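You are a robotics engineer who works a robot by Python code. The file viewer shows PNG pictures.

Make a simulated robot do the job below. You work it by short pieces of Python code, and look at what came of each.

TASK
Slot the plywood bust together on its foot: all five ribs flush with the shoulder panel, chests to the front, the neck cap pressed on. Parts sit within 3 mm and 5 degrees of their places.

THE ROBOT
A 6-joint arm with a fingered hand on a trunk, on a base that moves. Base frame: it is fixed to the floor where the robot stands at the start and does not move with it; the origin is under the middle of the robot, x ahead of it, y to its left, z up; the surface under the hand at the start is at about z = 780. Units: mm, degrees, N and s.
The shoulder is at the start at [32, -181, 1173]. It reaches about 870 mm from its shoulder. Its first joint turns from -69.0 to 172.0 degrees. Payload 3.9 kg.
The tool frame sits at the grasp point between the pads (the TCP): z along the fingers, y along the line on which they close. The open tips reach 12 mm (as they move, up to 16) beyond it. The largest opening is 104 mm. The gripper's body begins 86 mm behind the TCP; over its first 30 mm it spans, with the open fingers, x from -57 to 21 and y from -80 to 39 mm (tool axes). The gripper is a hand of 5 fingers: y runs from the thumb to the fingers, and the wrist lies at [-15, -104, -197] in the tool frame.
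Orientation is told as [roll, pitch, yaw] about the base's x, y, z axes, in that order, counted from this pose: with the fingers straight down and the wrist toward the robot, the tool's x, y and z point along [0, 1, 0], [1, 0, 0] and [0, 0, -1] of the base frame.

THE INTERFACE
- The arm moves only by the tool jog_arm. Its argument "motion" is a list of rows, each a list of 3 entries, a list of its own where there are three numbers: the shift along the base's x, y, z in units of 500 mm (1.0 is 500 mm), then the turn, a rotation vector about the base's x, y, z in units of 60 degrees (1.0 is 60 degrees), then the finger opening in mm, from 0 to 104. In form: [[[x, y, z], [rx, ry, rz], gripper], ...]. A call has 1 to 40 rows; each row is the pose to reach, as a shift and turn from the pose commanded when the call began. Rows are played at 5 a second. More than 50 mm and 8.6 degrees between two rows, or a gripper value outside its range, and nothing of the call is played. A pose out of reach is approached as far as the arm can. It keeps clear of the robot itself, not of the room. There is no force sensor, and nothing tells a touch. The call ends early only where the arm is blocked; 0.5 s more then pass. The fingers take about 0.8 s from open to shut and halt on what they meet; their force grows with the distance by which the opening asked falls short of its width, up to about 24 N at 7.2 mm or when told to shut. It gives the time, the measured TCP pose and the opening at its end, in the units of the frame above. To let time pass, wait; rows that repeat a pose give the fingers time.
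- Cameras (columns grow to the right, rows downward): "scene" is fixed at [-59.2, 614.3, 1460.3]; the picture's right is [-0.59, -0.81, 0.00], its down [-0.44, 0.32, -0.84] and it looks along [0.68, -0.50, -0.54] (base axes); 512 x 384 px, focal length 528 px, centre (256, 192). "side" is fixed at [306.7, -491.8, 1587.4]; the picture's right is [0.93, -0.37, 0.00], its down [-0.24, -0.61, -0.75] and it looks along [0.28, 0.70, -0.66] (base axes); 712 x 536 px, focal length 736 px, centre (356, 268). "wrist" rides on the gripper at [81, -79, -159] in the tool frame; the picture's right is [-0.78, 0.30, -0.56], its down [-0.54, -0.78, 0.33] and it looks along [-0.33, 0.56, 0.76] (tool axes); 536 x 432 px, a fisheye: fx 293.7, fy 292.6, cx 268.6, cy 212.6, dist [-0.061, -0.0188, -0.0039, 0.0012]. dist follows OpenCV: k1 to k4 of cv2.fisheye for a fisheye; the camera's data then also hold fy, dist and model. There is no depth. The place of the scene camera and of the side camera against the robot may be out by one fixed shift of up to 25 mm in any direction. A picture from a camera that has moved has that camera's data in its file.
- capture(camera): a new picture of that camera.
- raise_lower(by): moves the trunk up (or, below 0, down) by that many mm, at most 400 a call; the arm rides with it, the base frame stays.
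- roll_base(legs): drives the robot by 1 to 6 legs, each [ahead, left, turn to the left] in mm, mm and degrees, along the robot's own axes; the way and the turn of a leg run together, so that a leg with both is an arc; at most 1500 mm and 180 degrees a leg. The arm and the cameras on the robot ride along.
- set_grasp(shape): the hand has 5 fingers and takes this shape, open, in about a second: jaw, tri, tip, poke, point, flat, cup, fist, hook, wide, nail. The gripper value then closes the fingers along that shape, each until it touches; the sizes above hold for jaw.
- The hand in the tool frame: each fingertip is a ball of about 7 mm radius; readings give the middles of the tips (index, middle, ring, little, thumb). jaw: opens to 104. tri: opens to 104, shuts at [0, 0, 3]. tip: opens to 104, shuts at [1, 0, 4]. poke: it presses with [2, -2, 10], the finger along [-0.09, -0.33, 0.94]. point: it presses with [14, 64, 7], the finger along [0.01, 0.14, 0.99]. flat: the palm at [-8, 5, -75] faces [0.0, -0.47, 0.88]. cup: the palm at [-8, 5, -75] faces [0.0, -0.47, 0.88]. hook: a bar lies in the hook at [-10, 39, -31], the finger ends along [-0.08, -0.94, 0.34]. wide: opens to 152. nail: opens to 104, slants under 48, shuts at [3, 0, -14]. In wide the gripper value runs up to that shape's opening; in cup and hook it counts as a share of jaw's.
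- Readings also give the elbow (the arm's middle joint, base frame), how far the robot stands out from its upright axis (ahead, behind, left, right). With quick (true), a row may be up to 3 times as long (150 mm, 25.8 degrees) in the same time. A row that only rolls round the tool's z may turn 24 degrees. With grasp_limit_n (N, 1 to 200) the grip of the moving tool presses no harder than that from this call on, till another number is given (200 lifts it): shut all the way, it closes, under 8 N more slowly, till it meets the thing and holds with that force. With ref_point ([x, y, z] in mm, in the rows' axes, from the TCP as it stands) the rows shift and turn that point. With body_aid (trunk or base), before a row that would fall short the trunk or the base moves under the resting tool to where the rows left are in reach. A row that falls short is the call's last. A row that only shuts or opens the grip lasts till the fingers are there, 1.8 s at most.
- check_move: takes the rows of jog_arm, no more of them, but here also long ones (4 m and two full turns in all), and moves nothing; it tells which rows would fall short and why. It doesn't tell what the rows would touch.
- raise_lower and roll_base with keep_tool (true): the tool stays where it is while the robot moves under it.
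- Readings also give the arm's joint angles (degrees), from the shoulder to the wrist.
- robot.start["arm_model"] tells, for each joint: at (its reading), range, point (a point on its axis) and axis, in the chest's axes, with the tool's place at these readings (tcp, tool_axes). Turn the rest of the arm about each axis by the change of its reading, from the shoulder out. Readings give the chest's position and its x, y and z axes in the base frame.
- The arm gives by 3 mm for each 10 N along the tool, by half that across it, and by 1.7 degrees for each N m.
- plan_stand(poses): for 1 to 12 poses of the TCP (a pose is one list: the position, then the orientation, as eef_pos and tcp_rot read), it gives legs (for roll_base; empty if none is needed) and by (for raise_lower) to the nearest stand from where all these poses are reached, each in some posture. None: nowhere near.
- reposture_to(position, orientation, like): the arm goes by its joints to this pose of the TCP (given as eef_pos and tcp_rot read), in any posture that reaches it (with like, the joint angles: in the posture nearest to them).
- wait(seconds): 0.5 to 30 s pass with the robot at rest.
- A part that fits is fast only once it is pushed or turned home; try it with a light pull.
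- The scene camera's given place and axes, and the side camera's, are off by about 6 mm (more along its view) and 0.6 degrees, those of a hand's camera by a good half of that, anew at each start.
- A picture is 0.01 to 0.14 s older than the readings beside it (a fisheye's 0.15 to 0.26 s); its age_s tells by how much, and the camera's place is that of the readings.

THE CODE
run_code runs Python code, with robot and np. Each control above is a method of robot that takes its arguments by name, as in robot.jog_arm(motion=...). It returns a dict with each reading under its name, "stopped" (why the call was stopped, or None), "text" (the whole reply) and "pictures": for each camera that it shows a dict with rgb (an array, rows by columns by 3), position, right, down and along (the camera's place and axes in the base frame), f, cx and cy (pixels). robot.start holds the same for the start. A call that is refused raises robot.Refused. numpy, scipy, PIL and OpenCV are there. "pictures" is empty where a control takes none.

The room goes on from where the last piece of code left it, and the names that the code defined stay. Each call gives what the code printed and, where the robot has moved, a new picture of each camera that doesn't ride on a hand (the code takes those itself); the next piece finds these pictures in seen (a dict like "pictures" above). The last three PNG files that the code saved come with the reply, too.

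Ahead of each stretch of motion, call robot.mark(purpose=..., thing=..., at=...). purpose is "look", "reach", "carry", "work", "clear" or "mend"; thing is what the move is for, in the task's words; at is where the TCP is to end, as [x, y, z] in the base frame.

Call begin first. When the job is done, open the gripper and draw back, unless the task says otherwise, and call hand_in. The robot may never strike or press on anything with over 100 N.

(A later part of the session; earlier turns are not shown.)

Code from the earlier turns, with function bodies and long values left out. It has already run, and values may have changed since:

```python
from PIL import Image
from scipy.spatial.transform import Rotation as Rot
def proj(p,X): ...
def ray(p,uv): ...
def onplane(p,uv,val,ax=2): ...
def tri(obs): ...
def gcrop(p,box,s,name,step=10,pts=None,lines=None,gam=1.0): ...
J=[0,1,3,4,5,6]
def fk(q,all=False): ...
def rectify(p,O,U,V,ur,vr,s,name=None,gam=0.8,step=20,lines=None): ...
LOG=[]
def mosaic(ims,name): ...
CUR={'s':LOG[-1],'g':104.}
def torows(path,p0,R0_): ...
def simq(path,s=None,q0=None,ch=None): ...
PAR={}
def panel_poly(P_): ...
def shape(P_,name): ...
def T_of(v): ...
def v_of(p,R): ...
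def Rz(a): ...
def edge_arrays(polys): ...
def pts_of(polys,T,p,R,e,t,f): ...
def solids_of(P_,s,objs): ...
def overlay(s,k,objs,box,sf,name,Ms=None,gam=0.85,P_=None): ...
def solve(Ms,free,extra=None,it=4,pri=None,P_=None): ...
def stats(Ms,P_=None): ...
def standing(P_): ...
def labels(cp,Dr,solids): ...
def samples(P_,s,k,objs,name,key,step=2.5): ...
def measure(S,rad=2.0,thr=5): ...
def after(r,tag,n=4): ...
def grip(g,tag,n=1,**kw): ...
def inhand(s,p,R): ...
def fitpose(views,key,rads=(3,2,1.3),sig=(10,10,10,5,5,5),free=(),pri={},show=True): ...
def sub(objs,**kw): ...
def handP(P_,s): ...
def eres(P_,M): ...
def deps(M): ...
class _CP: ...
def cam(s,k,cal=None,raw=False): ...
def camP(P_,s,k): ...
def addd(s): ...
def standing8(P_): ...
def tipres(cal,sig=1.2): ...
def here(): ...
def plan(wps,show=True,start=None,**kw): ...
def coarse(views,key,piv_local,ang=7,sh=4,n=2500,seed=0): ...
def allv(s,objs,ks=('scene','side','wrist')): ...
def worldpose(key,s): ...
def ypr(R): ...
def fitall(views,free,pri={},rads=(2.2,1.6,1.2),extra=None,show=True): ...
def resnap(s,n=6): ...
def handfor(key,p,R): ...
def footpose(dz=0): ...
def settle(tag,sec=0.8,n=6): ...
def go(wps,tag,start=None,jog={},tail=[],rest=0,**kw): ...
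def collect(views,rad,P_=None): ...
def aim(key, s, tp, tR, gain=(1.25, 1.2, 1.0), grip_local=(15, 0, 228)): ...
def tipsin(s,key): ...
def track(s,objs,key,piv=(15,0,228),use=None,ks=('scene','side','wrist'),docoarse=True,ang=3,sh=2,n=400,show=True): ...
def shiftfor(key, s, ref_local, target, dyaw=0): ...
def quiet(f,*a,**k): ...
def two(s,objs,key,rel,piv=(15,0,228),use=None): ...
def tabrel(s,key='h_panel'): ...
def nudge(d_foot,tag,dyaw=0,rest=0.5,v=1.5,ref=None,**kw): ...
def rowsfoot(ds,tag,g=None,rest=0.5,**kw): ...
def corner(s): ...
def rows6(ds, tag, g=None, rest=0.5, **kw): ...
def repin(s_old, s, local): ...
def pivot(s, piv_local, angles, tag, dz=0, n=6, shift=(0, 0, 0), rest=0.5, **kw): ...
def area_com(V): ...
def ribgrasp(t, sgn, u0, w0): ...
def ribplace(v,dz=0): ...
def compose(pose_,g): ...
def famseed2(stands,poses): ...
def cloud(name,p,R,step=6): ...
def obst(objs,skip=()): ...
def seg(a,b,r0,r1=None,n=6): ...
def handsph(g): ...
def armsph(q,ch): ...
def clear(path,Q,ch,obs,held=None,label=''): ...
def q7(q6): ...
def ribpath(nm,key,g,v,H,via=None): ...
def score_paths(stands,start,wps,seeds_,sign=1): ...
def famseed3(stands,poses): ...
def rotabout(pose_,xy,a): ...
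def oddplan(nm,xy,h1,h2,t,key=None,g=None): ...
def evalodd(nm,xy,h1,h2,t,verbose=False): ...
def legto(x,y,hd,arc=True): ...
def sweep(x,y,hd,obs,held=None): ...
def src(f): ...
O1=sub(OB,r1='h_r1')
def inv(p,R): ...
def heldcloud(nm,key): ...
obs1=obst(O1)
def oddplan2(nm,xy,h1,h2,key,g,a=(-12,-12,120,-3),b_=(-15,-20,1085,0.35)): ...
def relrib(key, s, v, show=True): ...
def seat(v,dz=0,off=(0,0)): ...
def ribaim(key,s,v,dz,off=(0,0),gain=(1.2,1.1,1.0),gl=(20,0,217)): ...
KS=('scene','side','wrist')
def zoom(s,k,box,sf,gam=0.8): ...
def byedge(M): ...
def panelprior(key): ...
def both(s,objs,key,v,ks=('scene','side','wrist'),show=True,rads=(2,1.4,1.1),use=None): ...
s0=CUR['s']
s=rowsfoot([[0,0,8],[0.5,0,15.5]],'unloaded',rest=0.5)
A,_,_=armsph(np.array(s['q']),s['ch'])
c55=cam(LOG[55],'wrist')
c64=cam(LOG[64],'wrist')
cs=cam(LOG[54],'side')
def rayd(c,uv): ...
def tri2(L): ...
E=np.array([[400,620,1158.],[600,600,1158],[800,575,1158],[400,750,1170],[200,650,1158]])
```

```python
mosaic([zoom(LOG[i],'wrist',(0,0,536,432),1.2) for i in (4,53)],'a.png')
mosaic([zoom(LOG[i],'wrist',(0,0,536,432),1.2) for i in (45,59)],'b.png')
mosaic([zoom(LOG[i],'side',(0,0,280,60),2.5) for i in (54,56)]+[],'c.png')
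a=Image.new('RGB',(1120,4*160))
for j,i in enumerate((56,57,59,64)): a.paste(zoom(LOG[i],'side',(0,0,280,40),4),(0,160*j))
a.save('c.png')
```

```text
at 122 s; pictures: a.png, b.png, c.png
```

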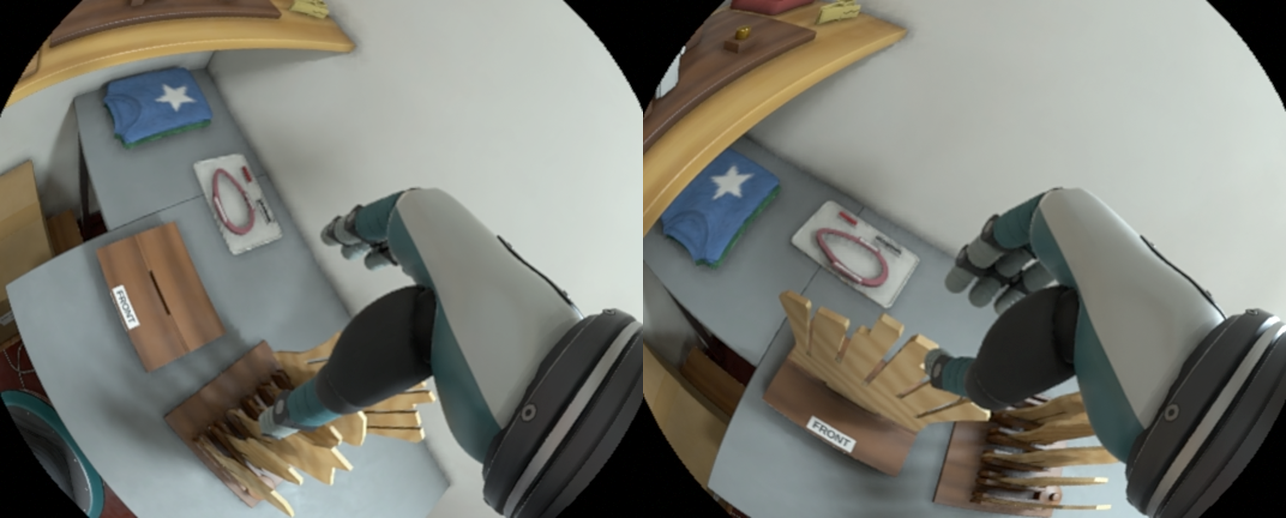

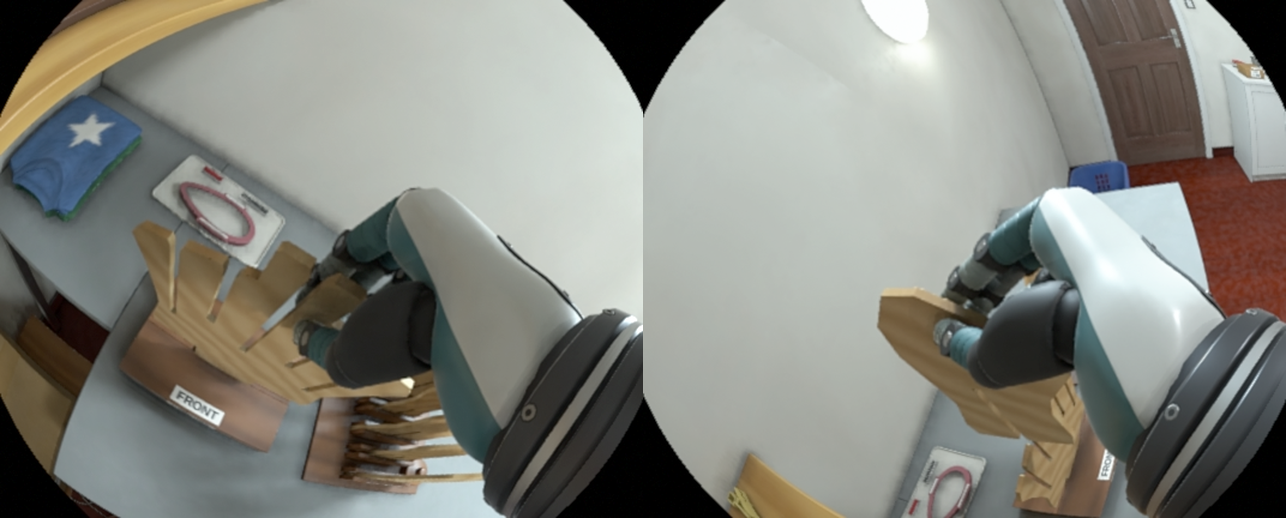

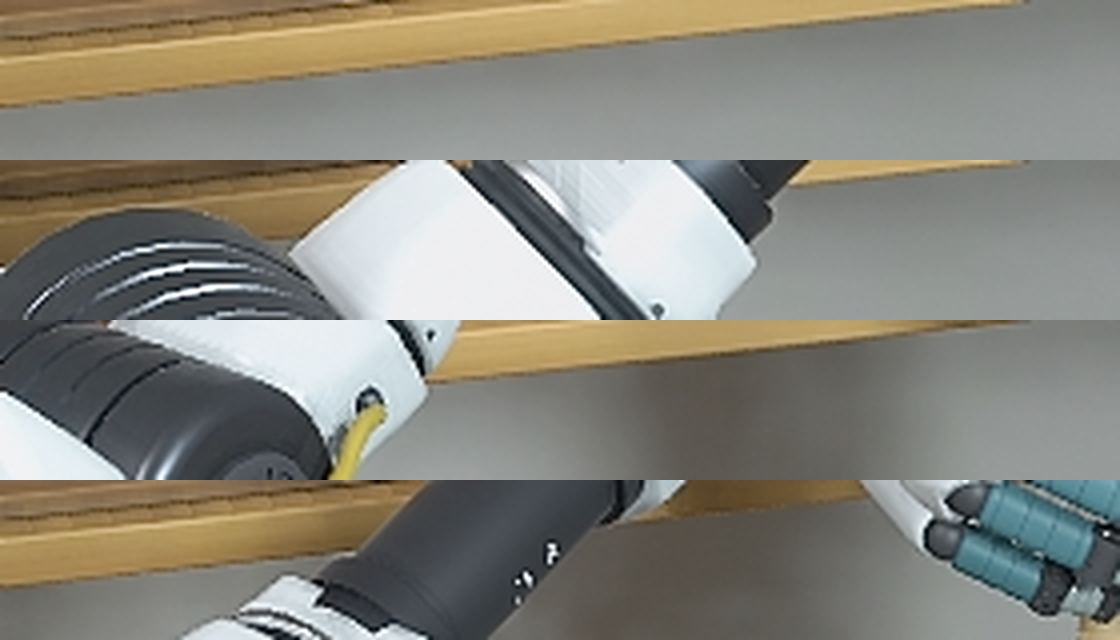

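```python
ims=[rectify(cam(LOG[i],'wrist'),[0,0,1158],[1,0,0],[0,1,0],(250,1020),(520,900),1.3,None,step=50) for i in (4,53)]
a=Image.new('RGB',(ims[0].width,2*ims[0].height));a.paste(ims[0],(0,0));a.paste(ims[1],(0,ims[0].height));a.save('a.png')
# vertical plane along the shelf, seen from wrist 55
d=np.array([983-199,554-627,0.]);d/=np.linalg.norm(d);nrm=np.array([-d[1],d[0],0]);print(d,nrm)
O=np.array([983,554,0])-d*983
rectify(c55,O,d,[0,0,1],(250,1050),(1050,1700),1.3,'b.png',step=50)
rectify(c55,O+nrm*100,d,[0,0,1],(250,1050),(1050,1700),1.3,'c.png',step=50)
```

```text
[ 1.   -0.09  0.  ] [0.09 1.   0.  ]
at 122 s; pictures: a.png, b.png, c.png
```

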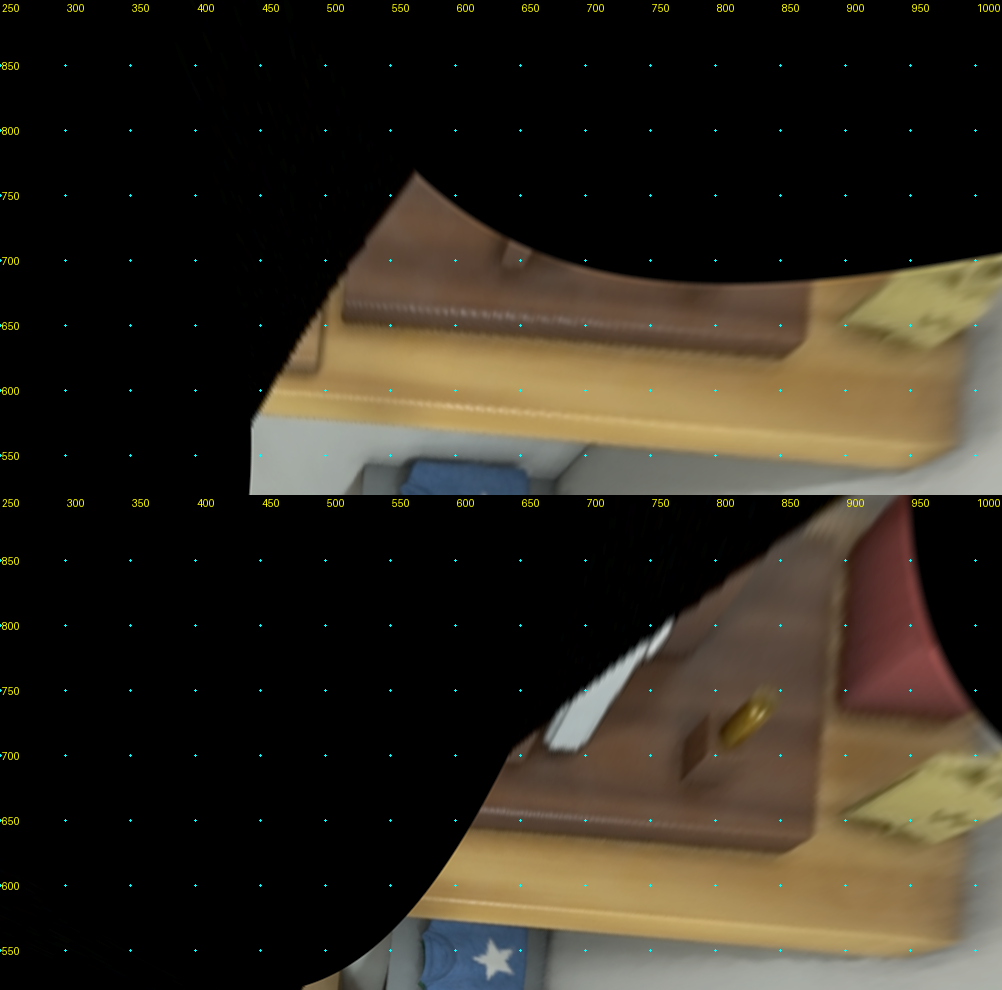

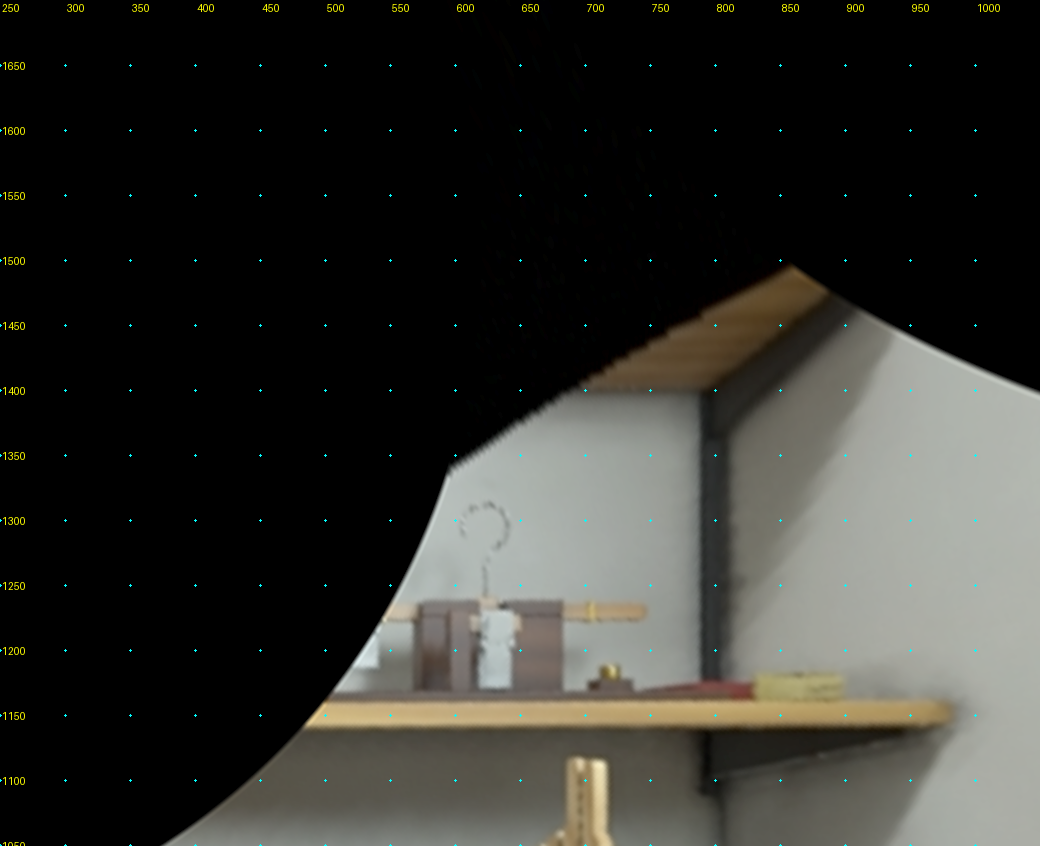

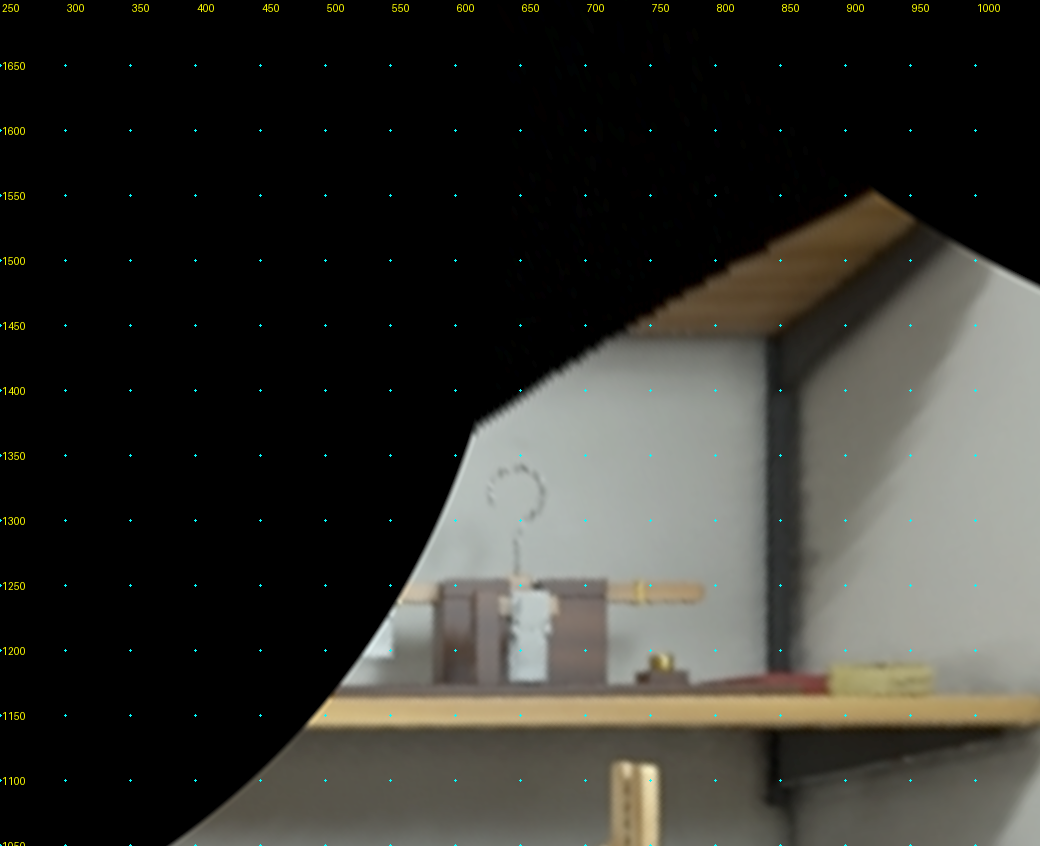

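```python
SD=np.array([0.9957,-0.0927,0]);SN=np.array([0.0927,0.9957,0]);SO=np.array([983,554.,0])-SD*983
def boxdist(X,n0,n1,z0,z1,u0=-600,u1=990):
    a=np.c_[(X-SO)@SD,(X-SO)@SN,X[:,2]];l=np.array([u0,n0,z0]);h=np.array([u1,n1,z1])
    d=np.maximum(l-a,a-h);return np.linalg.norm(np.maximum(d,0),axis=1)+np.minimum(d.max(1),0)
def shelfdist(X):
    low=np.minimum.reduce([boxdist(X,0,300,1140,1161),boxdist(X,10,300,1160,1172,-600,500),boxdist(X,45,300,1160,1176,500,870),boxdist(X,70,300,1160,1380,430,870)])
    return low,boxdist(X,-5,300,1505,1545)
def shelfclear(path,Q,ch):
    out=[]
    for (p,R,g),q6 in zip(path,Q):
        q=np.zeros(7);q[J]=q6[:6];A,_,_=armsph(q,ch);H=handsph(g);H=np.c_[p+H[:,:3]@R.T,H[:,3]];S=np.vstack([A,H])
        l,u=shelfdist(S[:,:3]);out.append([(l-S[:,3]).min(),(u-S[:,3]).min()])
    return np.array(out)
for i in (58,59,60,61,63,64):
    si=LOG[i];q=np.array(si['q']);print(i,shelfclear([handP(PAR,si)+(0,)],[q[J]],si['ch']).round(1))
A,_,_=armsph(np.array(LOG[63]['q']),LOG[63]['ch']);print(np.c_[A,shelfdist(A[:,:3])[0]-A[:,3]][-10:].round())
hp,hR=here();print(hp+hR@[-15,-104,-197])
s=CUR['s']
def pivoted(key,s,a,piv=None):
    # in-hand pose after the hand has turned by a degrees (steeper) about the thumb tip
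    ip,iR=T_of(PAR[key]);gp_,gR_=inv(ip,iR);th=gp_+gR_@s['tips'][4] if piv is None else np.array(piv,float)
    dR=Rot.from_euler('y',-a,degrees=True).as_matrix();return th+dR@(gp_-th),dR@gR_
for a in (25,30,35,40,45,50):
    g=pivoted('h_r1',s,a);P_=[compose(seat(36,138),pivoted('h_r1',s,x))+(0,) for x in np.linspace(0,a,6)]+[compose(seat(36,z),g)+(0,) for z in (100,60,30,15,0)]
    Q=simq(P_);print(a,Q[:,6].all(),Q[5,:6].round(),Q[-1,:6].round(),'low',shelfclear(P_,Q,s['ch'])[5:,0].round(),'up',shelfclear(P_,Q,s['ch'])[:,1].min().round())
    clear(P_,Q,s['ch'],obs1)
```

```text
58 [[20.   3.2]]
59 [[22.  45.3]]
60 [[-13.9 152.8]]
61 [[-20.4 160.4]]
63 [[-20.3 159.5]]
64 [[-16.2 154.8]]
[[ 281.  460. 1149.   50.  108.]
 [ 281.  460. 1149.   42.  116.]
 [ 310.  488. 1159.   42.   86.]
 [ 339.  515. 1169.   42.   56.]
 [ 369.  543. 1179.   42.   28.]
 [ 398.  570. 1188.   42.    5.]
 [ 427.  598. 1198.   42.  -10.]
 [ 427.  598. 1198.   52.  -20.]
 [ 427.  587. 1227.   52.   10.]
 [ 428.  576. 1256.   52.   41.]]
[ 432.76  574.26 1260.11]
25 True [  60.  -14.   48.  -68. -112.  128.] [  52.  -14.   38.  -64. -103.  145.] low [ 18.  18. -20. -40. -44. -43.] up 105.0
 {'hand-panel': (6.7, 10)}
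30 True [  63.  -14.   44.  -64. -114.  127.] [  54.  -13.   36.  -60. -104.  142.] low [ 17.  19.  -8. -32. -41. -44.] up 99.0
 {'hand-panel': (6.5, 10)}
35 False [  66.  -13.   41.  -60. -115.  125.] [  57.  -12.   33.  -56. -106.  139.] low [ 16.  18.   4. -23. -34. -43.] up 94.0
 {'hand-panel': (6.3, 10)}
40 False [  70.  -12.   36.  -55. -115.  124.] [  61.  -12.   28.  -51. -107.  138.] low [ 16.  18.  15. -13. -26. -34.] up 91.0
 {'hand-panel': (6.1, 9)}
45 False [  74.  -11.   29.  -50. -115.  124.] [  65.  -11.   21.  -46. -107.  137.] low [ 17.  18.  20.  -3. -17. -28.] up 87.0
 {'hand-panel': (5.9, 9)}
50 False [  79.  -10.   20.  -45. -115.  125.] [  75.  -10.    3.  -40. -103.  140.] low [ 18.  19.  21.   7.  -6. -17.] up 80.0
 {'hand-panel': (5.8, 9)}
at 122 s; pictures: none, as the robot has not moved
```

```python
def wristframe(q,ch):
    p,R,pts,axs=fk(np.array(q,float),True);pts=ch[0]+pts@ch[1].T;axs=axs@ch[1].T
    fe=pts[3]+axs[3]*((pts[4]-pts[3])@axs[3]);return fe,axs[3],axs[4],pts[4],axs[5],pts[5]
for i in (54,55,63):
    fe,a5,a6,p6,a7,p7=wristframe(LOG[i]['q'],LOG[i]['ch']);print(i,fe.round(),a5.round(2),a6.round(2),p6.round(),((p6-fe)@a6).round(),a7.round(2),p7.round(),((p7-fe)@a6).round())
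ims=[]
for i,k in ((54,'side'),(55,'side'),(55,'scene')):
    fe,a5,a6,p6,a7,p7=wristframe(LOG[i]['q'],LOG[i]['ch']);c=cam(LOG[i],k);v=fe-c['position'];v/=np.linalg.norm(v)
    sg=np.sign((p6-fe)@a6);e2=a6*sg;print(i,k,'view along a5,e2,e3',np.round([v@a5,v@e2,v@np.cross(a5,e2)],2))
    if abs(v@e2)>0.75: im=rectify(c,fe+e2*65,a5,np.cross(e2,a5)*np.sign(-v@e2),(-130,130),(-130,130),2.2,None,step=20)
    else:
        n_=np.cross(e2,v);n_/=np.linalg.norm(n_);im=rectify(c,fe,n_*np.sign(n_@a5),e2,(-130,130),(-100,160),2.2,None,step=20)
    ims.append(im)
mosaic(ims,'a.png')
```

```text
54 [ 438.   46. 1332.] [0.7  0.05 0.72] [-0.23 -0.93  0.29] [ 423.  -12. 1350.] 62.0 [ 0.59 -0.38 -0.71] [ 456.  -32. 1311.] 62.0
55 [ 379.  -57. 1128.] [0.98 0.01 0.22] [ 0.18 -0.57 -0.8 ] [ 390.  -92. 1078.] 62.0 [ 0.67  0.67 -0.32] [ 427.  -55. 1060.] 62.0
63 [ 427.  598. 1198.] [0.71 0.67 0.24] [ 0.01 -0.35  0.94] [ 428.  576. 1256.] 62.0 [ 0.6  -0.75 -0.29] [ 461.  535. 1240.] 62.0
54 side view along a5,e2,e3 [-0.1  -0.99  0.07]
55 side view along a5,e2,e3 [-0.03  0.2   0.98]
55 scene view along a5,e2,e3 [ 0.4   0.84 -0.36]
at 122 s; pictures: a.png
```

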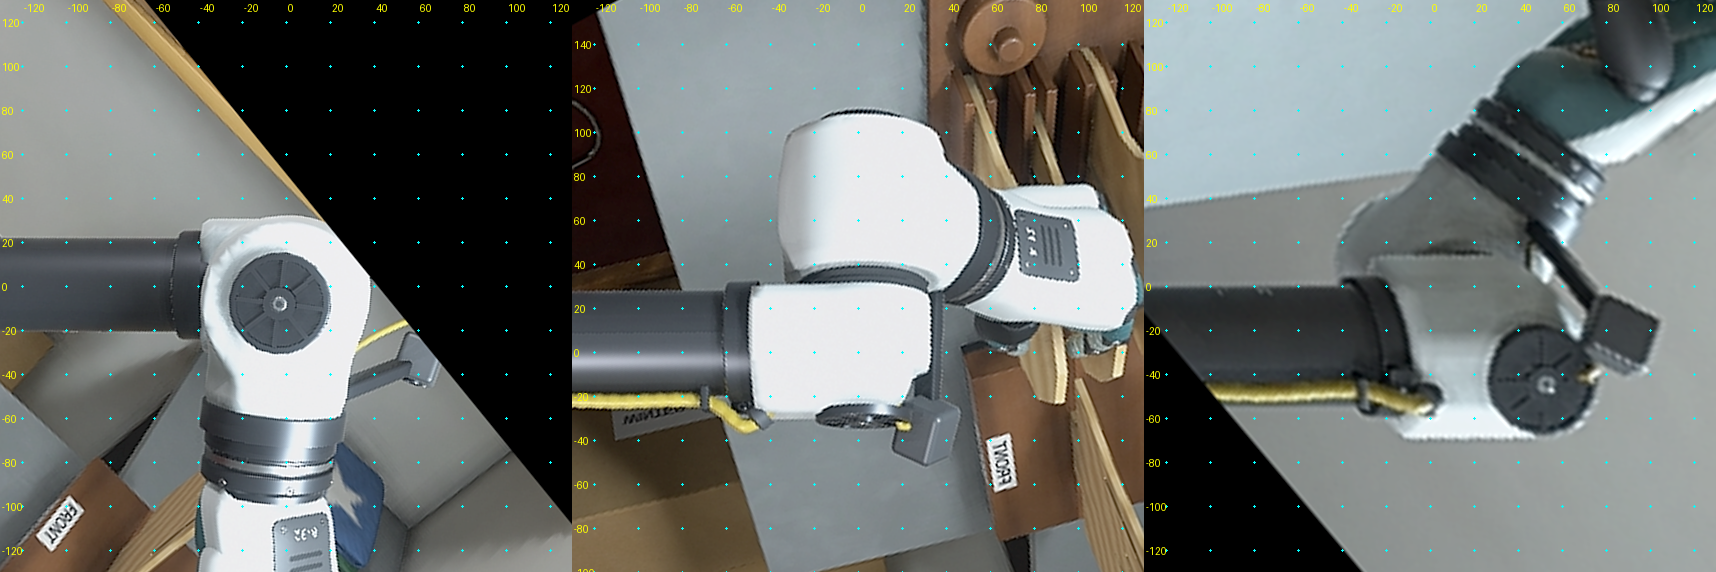

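```python
def cyl(c,ax,r,t0,t1,nt=4,na=16):
    u=np.cross(ax,[0.3,0.5,0.81]);u/=np.linalg.norm(u);v=np.cross(ax,u);a=np.linspace(0,2*np.pi,na,endpoint=False)
    ring=np.cos(a)[:,None]*u+np.sin(a)[:,None]*v
    return np.vstack([c+t*ax+r*ring for t in np.linspace(t0,t1,nt)]+[c+t*ax+0.5*r*ring[::2] for t in (t0,t1)])
def wristpts(q,ch):
    fe,a5,a6,p6,a7,p7=wristframe(q,ch);e2=a6*np.sign((p6-fe)@a6);e3=np.cross(a5,e2)
    P=[cyl(fe,e2,33,-31,31,5),cyl(fe,e2,39,33,109,6),cyl(fe,a5,29,-240,-55,12),cyl(p6,a7,35,0,110,7)]
    P+=[np.array([fe+a*a5+b*e2+c*e3 for a in (-55,-35,-15) for b in (-31,0,31) for c in (-32,0,32)]),np.array([fe+a*a5-38*e2 for a in range(-240,-30,15)])]
    return np.vstack(P)
def shelfclear(path,Q,ch):
    out=[]
    for (p,R,g),q6 in zip(path,Q):
        q=np.zeros(7);q[J]=q6[:6];A,_,_=armsph(q,ch);A=A[:-9];H=handsph(g);H=np.c_[p+H[:,:3]@R.T,H[:,3]];H=np.vstack([H[:-7],H[-3:]]);W=wristpts(q,ch);S=np.vstack([A,H,np.c_[W,np.zeros(len(W))]])
        l,u=shelfdist(S[:,:3]);out.append([(l-S[:,3]).min(),(u-S[:,3]).min()])
    return np.array(out)
for i in (58,59,60,61,63,64):
    si=LOG[i];q=np.array(si['q']);print(i,shelfclear([handP(PAR,si)+(0,)],[q[J]],si['ch']).round(1))
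def pivoted(key,s,a,lean=0,piv=None):
    # hand in the rib's frame after it has turned steeper by a, and leaned toward the fingers' side, about the thumb tip
    ip,iR=T_of(PAR[key]);gp_,gR_=inv(ip,iR);th=gp_+gR_@s['tips'][4] if piv is None else np.array(piv,float)
    th=th*[1,0,1]
    dR=(Rot.from_euler('x',-lean,degrees=True)*Rot.from_euler('y',-a,degrees=True)).as_matrix();return th+dR@(gp_-th),dR@gR_
for lean in (0,6):
  for a in (25,30,35,40,45):
    zs=(138,130,115,90,60,30,15,0);aa=np.interp(zs,[0,30,138],[a,a*0.9,a*0.15])
    P_=[compose(seat(36,z),pivoted('h_r1',s,x,lean*min(1,max(0,(110-z)/80))))+(0,) for z,x in zip(zs,aa)]
    Q=simq(P_);print(lean,a,Q[:,6].all(),'j6',Q[:,4].min().round(),Q[-1,:6].round(),'low',shelfclear(P_,Q,s['ch'])[:,0].round())
```

```text
58 [[27.7  3.2]]
59 [[30.  45.3]]
60 [[  5.9 152.8]]
61 [[ -0.5 160.4]]
63 [[ -0.2 159.5]]
64 [[  4.  154.8]]
0 25 True j6 -104.0 [  52.  -14.   38.  -64. -103.  145.] low [ 14.  10.   3.  -5.  -9. -10.  -8.  -9.]
0 30 True j6 -106.0 [  54.  -13.   36.  -60. -104.  142.] low [ 16.  13.   8.  -2.  -8.  -9. -10. -10.]
0 35 True j6 -107.0 [  57.  -12.   33.  -56. -106.  139.] low [ 18.  15.  10.   3.  -4. -10.  -8.  -9.]
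0 40 True j6 -109.0 [  61.  -12.   28.  -51. -107.  138.] low [ 19.  17.  14.   7.  -0.  -4.  -9. -10.]
0 45 True j6 -110.0 [  65.  -11.   21.  -46. -107.  137.] low [21. 20. 18. 14.  7.  2. -4. -8.]
6 25 True j6 -103.0 [  49.  -14.   46.  -61. -102.  144.] low [ 14.  10.   3.  -4.  -5.  -9. -10. -10.]
6 30 True j6 -105.0 [  51.  -13.   44.  -57. -104.  141.] low [16. 13.  8.  2. -3. -4. -9. -9.]
6 35 True j6 -107.0 [  54.  -12.   42.  -53. -106.  138.] low [18. 15. 10.  6.  3.  3. -5. -7.]
6 40 True j6 -109.0 [  57.  -11.   39.  -49. -108.  135.] low [19. 17. 14. 11. 10.  7.  3. -3.]
6 45 True j6 -111.0 [  60.  -10.   34.  -44. -109.  133.] low [21. 20. 18. 17. 17. 16. 11.  2.]
at 122 s; pictures: none, as the robot has not moved
```

```python
for lean in (8,10,12):
  for a in (40,45,50):
    zs=(138,130,115,90,60,30,15,0);aa=np.interp(zs,[0,20,138],[a,a*0.96,a*0.15])
    P_=[compose(seat(36,z),pivoted('h_r1',s,x,lean*min(1,max(0,(105-z)/85))))+(0,) for z,x in zip(zs,aa)]
    Q=simq(P_);print(lean,a,Q[:,6].all(),'j6',Q[:,4].min().round(),Q[-1,:6].round(),'low',shelfclear(P_,Q,s['ch'])[:,0].round());clear(P_,Q,s['ch'],obs1)
g=pivoted('h_r1',s,45,10);print((g[0]+s['tips']@g[1].T).round(1));g=pivoted('h_r1',s,0,0);print((g[0]+s['tips']@g[1].T).round(1))
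```

```text
8 40 True j6 -109.0 [  56.  -11.   42.  -47. -108.  135.] low [19. 17. 13. 11. 11. 10.  7.  0.]
 {'hand-panel': (6.1, 6)}
8 45 True j6 -111.0 [  59.  -10.   38.  -43. -109.  133.] low [21. 20. 17. 17. 18. 19. 18.  9.]
 {'hand-panel': (6.0, 6)}
8 50 True j6 -112.0 [  62.   -9.   33.  -39. -110.  131.] low [23. 23. 22. 21. 24. 27. 28. 17.]
 {'hand-panel': (5.9, 6)}
10 40 True j6 -109.0 [  55.  -11.   44.  -46. -108.  134.] low [19. 17. 13. 12. 14. 16. 13.  6.]
 {'hand-panel': (6.1, 6)}
10 45 True j6 -111.0 [  58.  -10.   41.  -42. -109.  132.] low [21. 20. 17. 18. 21. 24. 24. 15.]
 {'hand-panel': (6.0, 6)}
10 50 True j6 -112.0 [  61.   -8.   36.  -38. -110.  130.] low [23. 23. 22. 22. 27. 33. 34. 23.]
 {'hand-panel': (5.9, 6)}
12 40 True j6 -109.0 [  54.  -10.   47.  -45. -108.  134.] low [19. 17. 13. 13. 17. 21. 20. 12.]
 {'hand-panel': (6.1, 6)}
12 45 True j6 -111.0 [  56.   -9.   44.  -41. -109.  132.] low [21. 20. 17. 19. 24. 29. 30. 21.]
 {'hand-panel': (6.0, 6)}
12 50 True j6 -112.0 [  60.   -8.   40.  -37. -111.  130.] low [23. 23. 22. 23. 30. 38. 40. 29.]
 {'hand-panel': (5.9, 6)}
[[ 15.9   7.7 216.4]
 [ 30.8   7.7 210.8]
 [ 48.7   7.1 207.9]
 [ 67.2   9.1 215.7]
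 [ 21.8  -7.7 217.8]]
[[ 18.5   7.6 221.5]
 [ 25.2   8.6 207.1]
 [ 35.8   8.4 192.3]
 [ 54.5   9.1 184.9]
 [ 21.8  -7.8 216.4]]
at 122 s; pictures: none, as the robot has not moved
```

```python
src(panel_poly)
pp,pR=T_of(PAR['panelF'])
poly=shape(PAR,'panel')[0][0]
ims=[]
for i,k in ((55,'scene'),(53,'wrist'),(52,'wrist')):
    c=cam(LOG[i],k);print(c['position'].round())
    ims.append(rectify(c,pp-3*pR[:,1],pR[:,0],pR[:,2],(-100,100),(200,290),5.5,None,step=10,lines=[poly.tolist()]))
a=Image.new('RGB',(ims[0].width,2*ims[0].height));a.paste(ims[0],(0,0));a.paste(ims[1],(0,ims[0].height));a.save('a.png')
```

```text
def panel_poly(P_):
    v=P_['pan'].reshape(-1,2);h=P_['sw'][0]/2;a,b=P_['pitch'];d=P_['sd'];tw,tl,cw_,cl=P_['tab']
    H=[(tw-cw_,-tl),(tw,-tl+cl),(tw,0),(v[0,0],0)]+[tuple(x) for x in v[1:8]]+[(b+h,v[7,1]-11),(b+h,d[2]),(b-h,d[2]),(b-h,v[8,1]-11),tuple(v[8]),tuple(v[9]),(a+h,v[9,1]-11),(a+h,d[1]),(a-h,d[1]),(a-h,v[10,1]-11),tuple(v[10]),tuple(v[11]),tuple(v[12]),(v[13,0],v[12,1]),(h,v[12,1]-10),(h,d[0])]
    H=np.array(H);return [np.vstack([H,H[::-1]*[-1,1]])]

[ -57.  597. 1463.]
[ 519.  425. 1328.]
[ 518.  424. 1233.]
at 122 s; pictures: a.png
```

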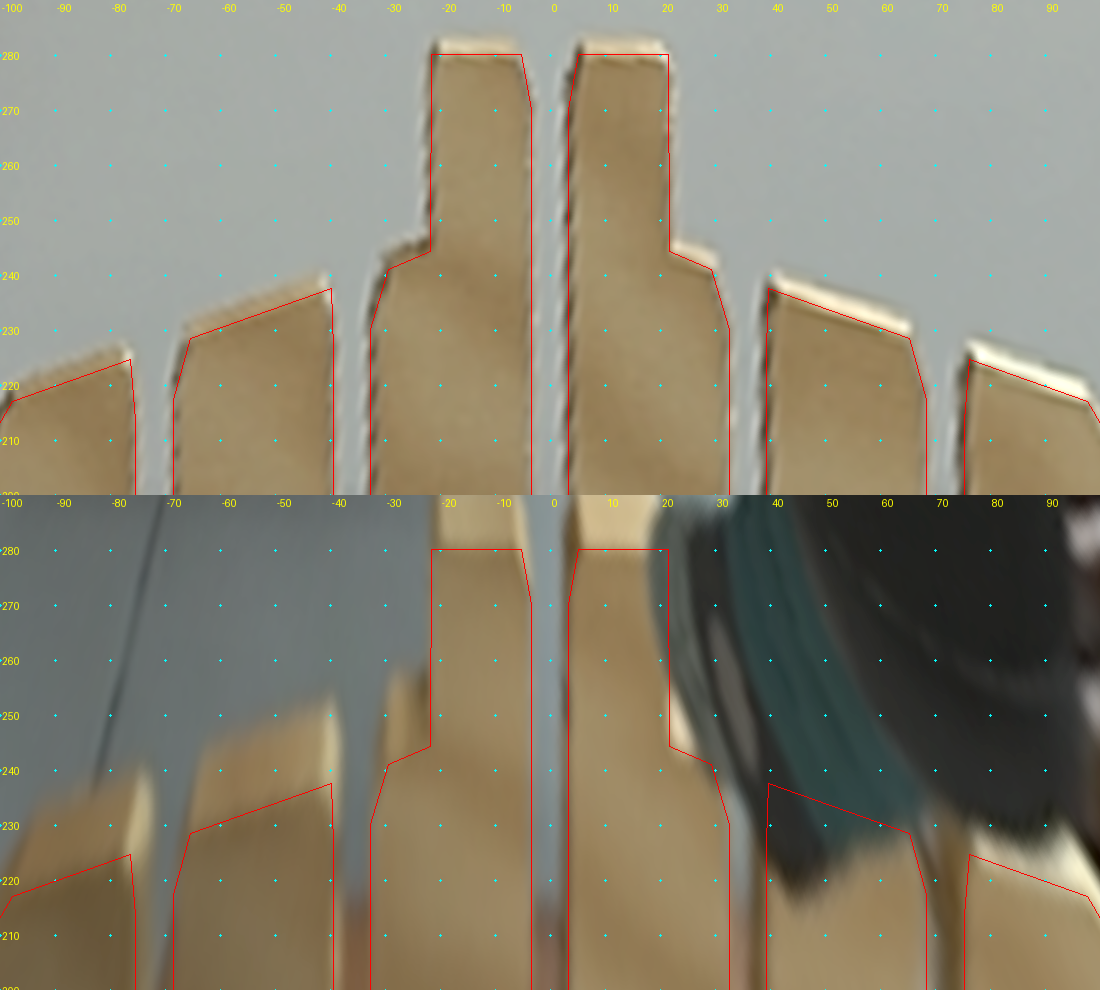

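```python
robot.mark(purpose='mend',thing='left inner rib',at=[594,432,1195])
s=CUR['s']
def ribhand(key,s,v,z,a=0,lean=0,off=(0,0)): return compose(seat(v,z,off),pivoted(key,s,a,lean))+(0,)
w0=ribhand('h_r1',s,36,138,-0.5,0,(2.0,0.3));w1=ribhand('h_r1',s,36,138,0,0,(2.0,0.3));w2=ribhand('h_r1',s,36,137,8,0,(1.8,0))
p0,R0_=here()
path=[w0,w0,w1]+[ribhand('h_r1',s,36,138,a,0,(1.9,0)) for a in (0.7,2,4,6,8)]
Q=simq(path);print(shelfclear(path,Q,s['ch'])[:,0].round())
def runpath(path,tag,rest=0.5,**jog):
    rows=torows(path,*here());c=robot.check_move(motion=rows)
    if not c['text'].startswith('every row is in reach'): print('CHECK:',c['text']);return None
    r=robot.jog_arm(motion=rows,**jog);CUR['g']=rows[-1][2]
    if r['stopped'] or 'short' in r['text']: print('JOG:',r['text'])
    if rest: r=robot.wait(seconds=rest)
    s=after(r,tag,5);addd(s);return s
guess=v_of(*inv(*pivoted('h_r1',s,8)))
s=runpath(path,'pivot 8')
def refit(s,objs,key,v,guess=None,ang=3,sh=2,n=700,piv=(20,0,217)):
    if guess is not None: PAR[key]=guess.copy()
    quiet(track,s,objs,key,piv,None,KS,True,ang,sh,n);o,Ms=both(s,objs,key,v);print('in hand',PAR[key],'tips',tipsin(s,key).round(1).tolist());PAR[key+'%d'%s['i']]=PAR[key].copy();return o
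o=refit(s,O1,'h_r1',36,(guess+PAR['h_r1'])/2*[0,0,0,0,0,0]+guess,ang=8,n=2500)
mosaic([overlay(s,'wrist',o,(180,220,400,432),3,None,gam=0.6),overlay(s,'side',o,(260,0,390,170),3.7,None)],'a.png')
```

```text
[ 3.  3.  4.  6.  9. 15. 20. 25.]
pivot 8 65 t 124.5 stopped None | hand [ 594.84  431.2  1196.29] [ 54.7   -7.1  -98.57] | read [ 592.9  432.1 1196.9] [ 54.8  -7.2 -98.9] gap 4.1 q [  51.   -16.9   55.1  -81.1 -102.6  137.9] base [-48.7, 313.3, 33.1] chest z 1344.2
65 in panel frame: bottom [  1.1  -0.3 138.1] w130 [  0.9   0.2 268. ] w220 [  0.8   0.6 358. ] rot [-0.24 -0.1   0.43] | panel tilt [0.02 0.02 0.23]
in hand [-162.71  -25.91  143.59   -2.59  124.96    8.35] tips [[18.0, 7.7, 221.0], [26.6, 8.6, 207.7], [39.2, 8.3, 194.5], [58.7, 8.9, 189.7], [21.9, -7.8, 216.5]]
at 125 s; pictures: scene, side, a.png
```

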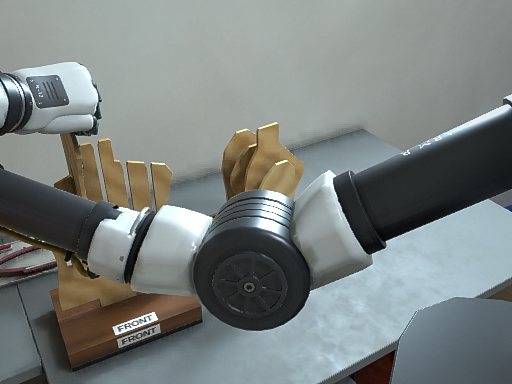

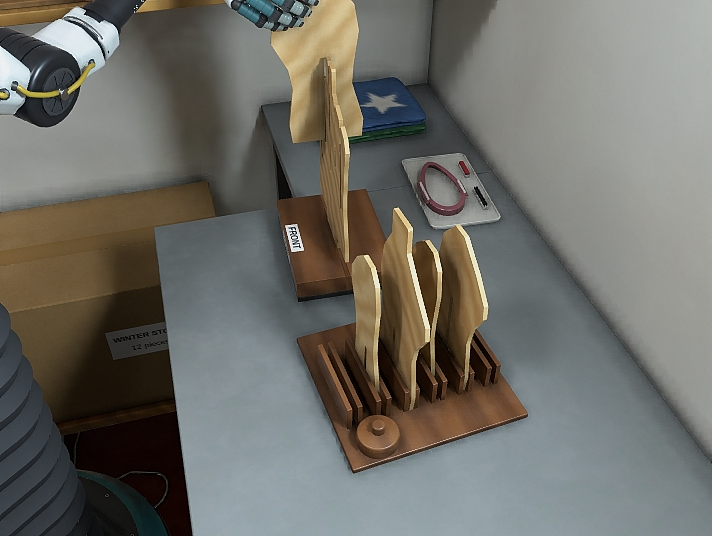

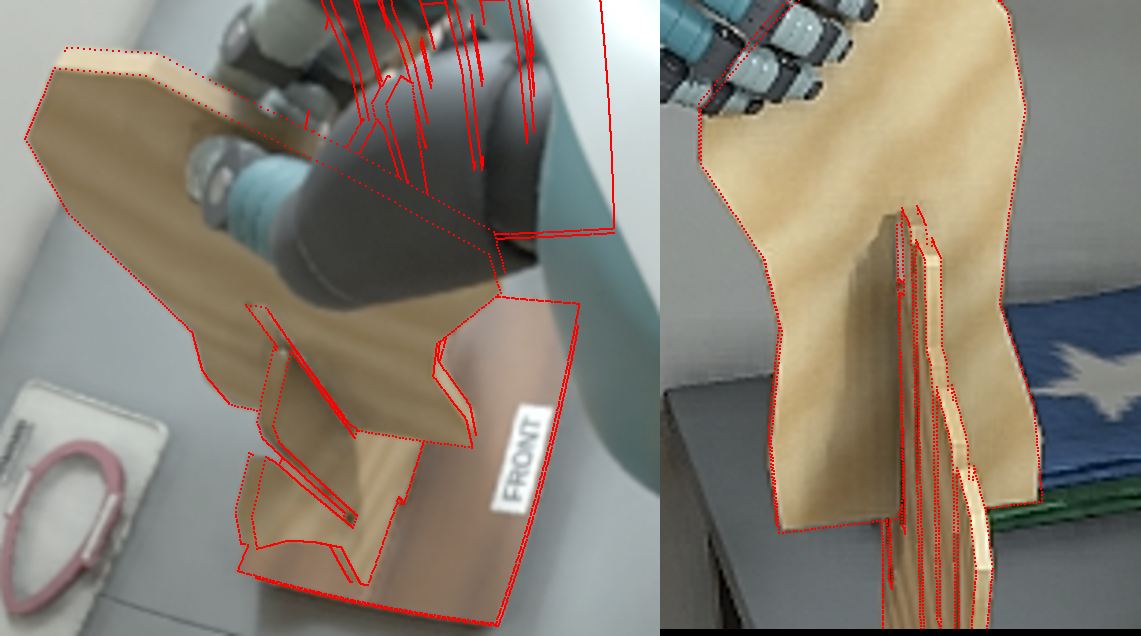

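```python
robot.mark(purpose='carry',thing='left inner rib',at=[594,430,1058])
zs=[136,132,127,122,117,112,107,102,97,93,91];aa=np.interp(zs,[91,138],[13,0]);vv=np.interp(zs,[95,112,138],[0.3,1.3,1.3])
path=[ribhand('h_r1',s,36,z,a,0,(v,0)) for z,a,v in zip(zs,aa,vv)]
Q=simq(path);print(shelfclear(path,Q,s['ch'])[:,0].round(),Q[-1].round())
guess=v_of(*inv(*pivoted('h_r1',s,13)))
s=runpath(path,'r1 at 91')
o=refit(s,O1,'h_r1',36,guess,ang=3,sh=4,n=1200)
mosaic([overlay(s,'wrist',o,(180,220,400,432),3,None,gam=0.6),overlay(s,'side',o,(260,0,390,200),3.2,None)],'a.png')
```

```text
[24. 23. 22. 21. 20. 18. 17. 16. 15. 14. 13.] [  54.  -15.   48.  -70. -107.  136.    1.]
r1 at 91 66 t 127.7 stopped None | hand [ 593.94  430.98 1153.62] [ 42.07  -7.12 -97.8 ] | read [ 592.1  433.1 1152.2] [ 42.   -7.1 -97.8] gap 4.3 q [  54.1  -15.4   48.4  -70.6 -107.6  135.5] base [-48.8, 313.3, 33.1] chest z 1344.4
66 in panel frame: bottom [  9.2 -14.8  93. ] w130 [  4.4 -12.4 222.9] w220 [  1.  -10.7 312.8] rot [-1.1  -2.11  1.64] | panel tilt [-0.36 -0.26 -0.46]
in hand [-137.19  -18.77  168.52   -1.04  136.39    6.14] tips [[11.1, 5.8, 220.2], [22.2, 9.6, 209.1], [36.9, 7.8, 198.2], [56.3, 8.8, 196.9], [15.0, -3.8, 217.1]]
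at 128 s; pictures: scene, side, a.png
```

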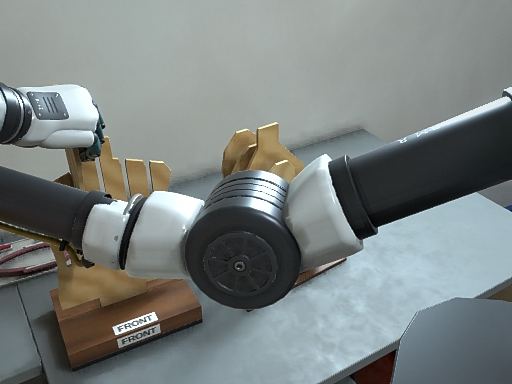

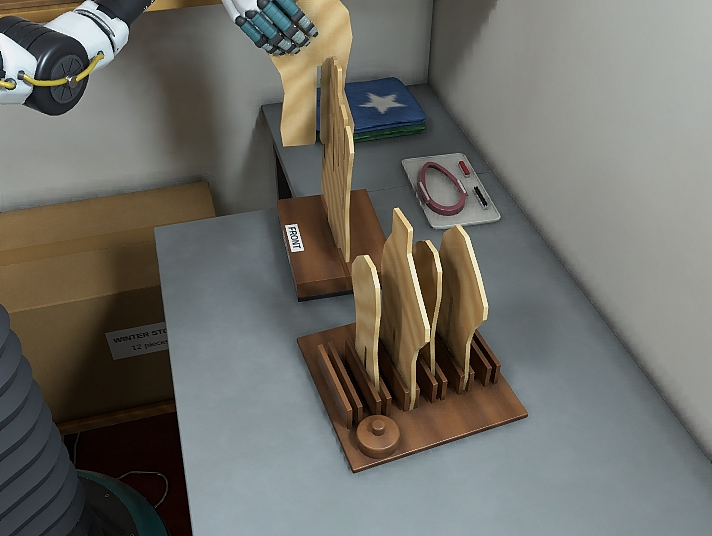

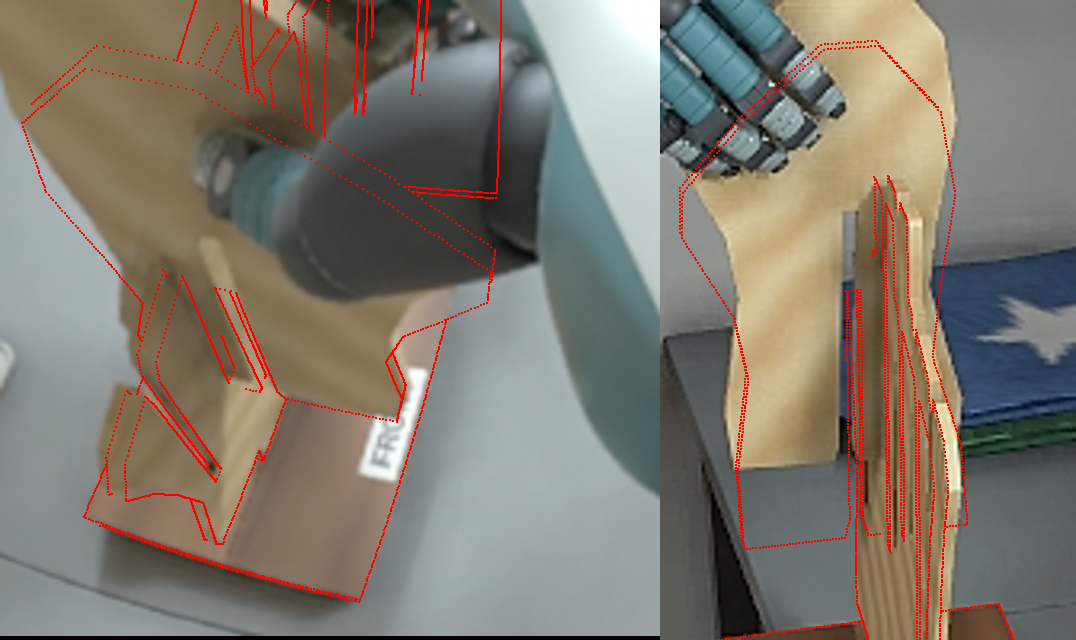

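```python
s=CUR['s']
pp,pR=T_of(PAR['panelF'])
p,R=seat(36,131,(0,-15));R=Rot.from_rotvec(pR[:,0]*np.radians(-2.5)).as_matrix()@R
PAR['h_r1']=v_of(*inhand(s,p,R))
# panel first
pk='panel_%d'%s['i'];fp,fR=footpose();dR=Rot.from_rotvec(fR[:,0]*np.radians(-1.1)).as_matrix();PAR[pk]=v_of(fp+dR@(pp-fp),dR@pR)
o=sub(O1,panel=pk)
coarse(allv(s,o),'h_r1',(0,0,130),ang=3,sh=6,n=2500)
o,Ms=both(s,O1,'h_r1',36,rads=(2.5,2,1.4,1.1));stats(Ms);print(PAR['h_r1'],tipsin(s,'h_r1').round(1).tolist())
hp,hR=here();pp2,pR2=T_of(PAR[pk]);print('tips in panel frame',((hp+s['tips']@hR.T-pp2)@pR2).round(1).tolist())
overlay(s,'wrist',o,(150,150,400,432),3.5,'a.png',gam=0.6);overlay(s,'side',o,(250,0,410,310),3.3,'b.png');overlay(s,'scene',o,(10,90,230,380),3.5,'c.png');
```

```text
coarse [-1.93  0.43  2.26 -1.62  0.96 -0.38] 304.0
66 in panel frame: bottom [ -0.3 -20.3 129.7] w130 [  0.4 -18.7 259.7] w220 [  0.9 -17.6 349.7] rot [-0.72  0.31 -1.3 ] | panel tilt [-1.56 -0.01  0.01]
66 scene foot n93 0.18; 66 scene panel n95 0.17; 66 scene r1 n21 0.35; 66 side foot n131 0.35; 66 side panel n156 0.27; 66 side r1 n105 0.28; 66 wrist foot n35 0.47; 66 wrist panel n58 0.20; 66 wrist r1 n170 0.15
[-114.31  -21.75  139.84   -5.16  135.32    8.09] [[10.2, 3.7, 184.2], [21.0, 8.5, 173.2], [35.7, 7.9, 162.1], [54.9, 9.8, 160.6], [14.5, -5.5, 180.7]]
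tips in panel frame [[-31.8, -28.4, 314.0], [-27.3, -39.4, 303.2], [-28.3, -54.1, 292.2], [-26.9, -73.5, 290.9], [-41.2, -32.5, 310.6]]
at 128 s; pictures: a.png, b.png, c.png
```

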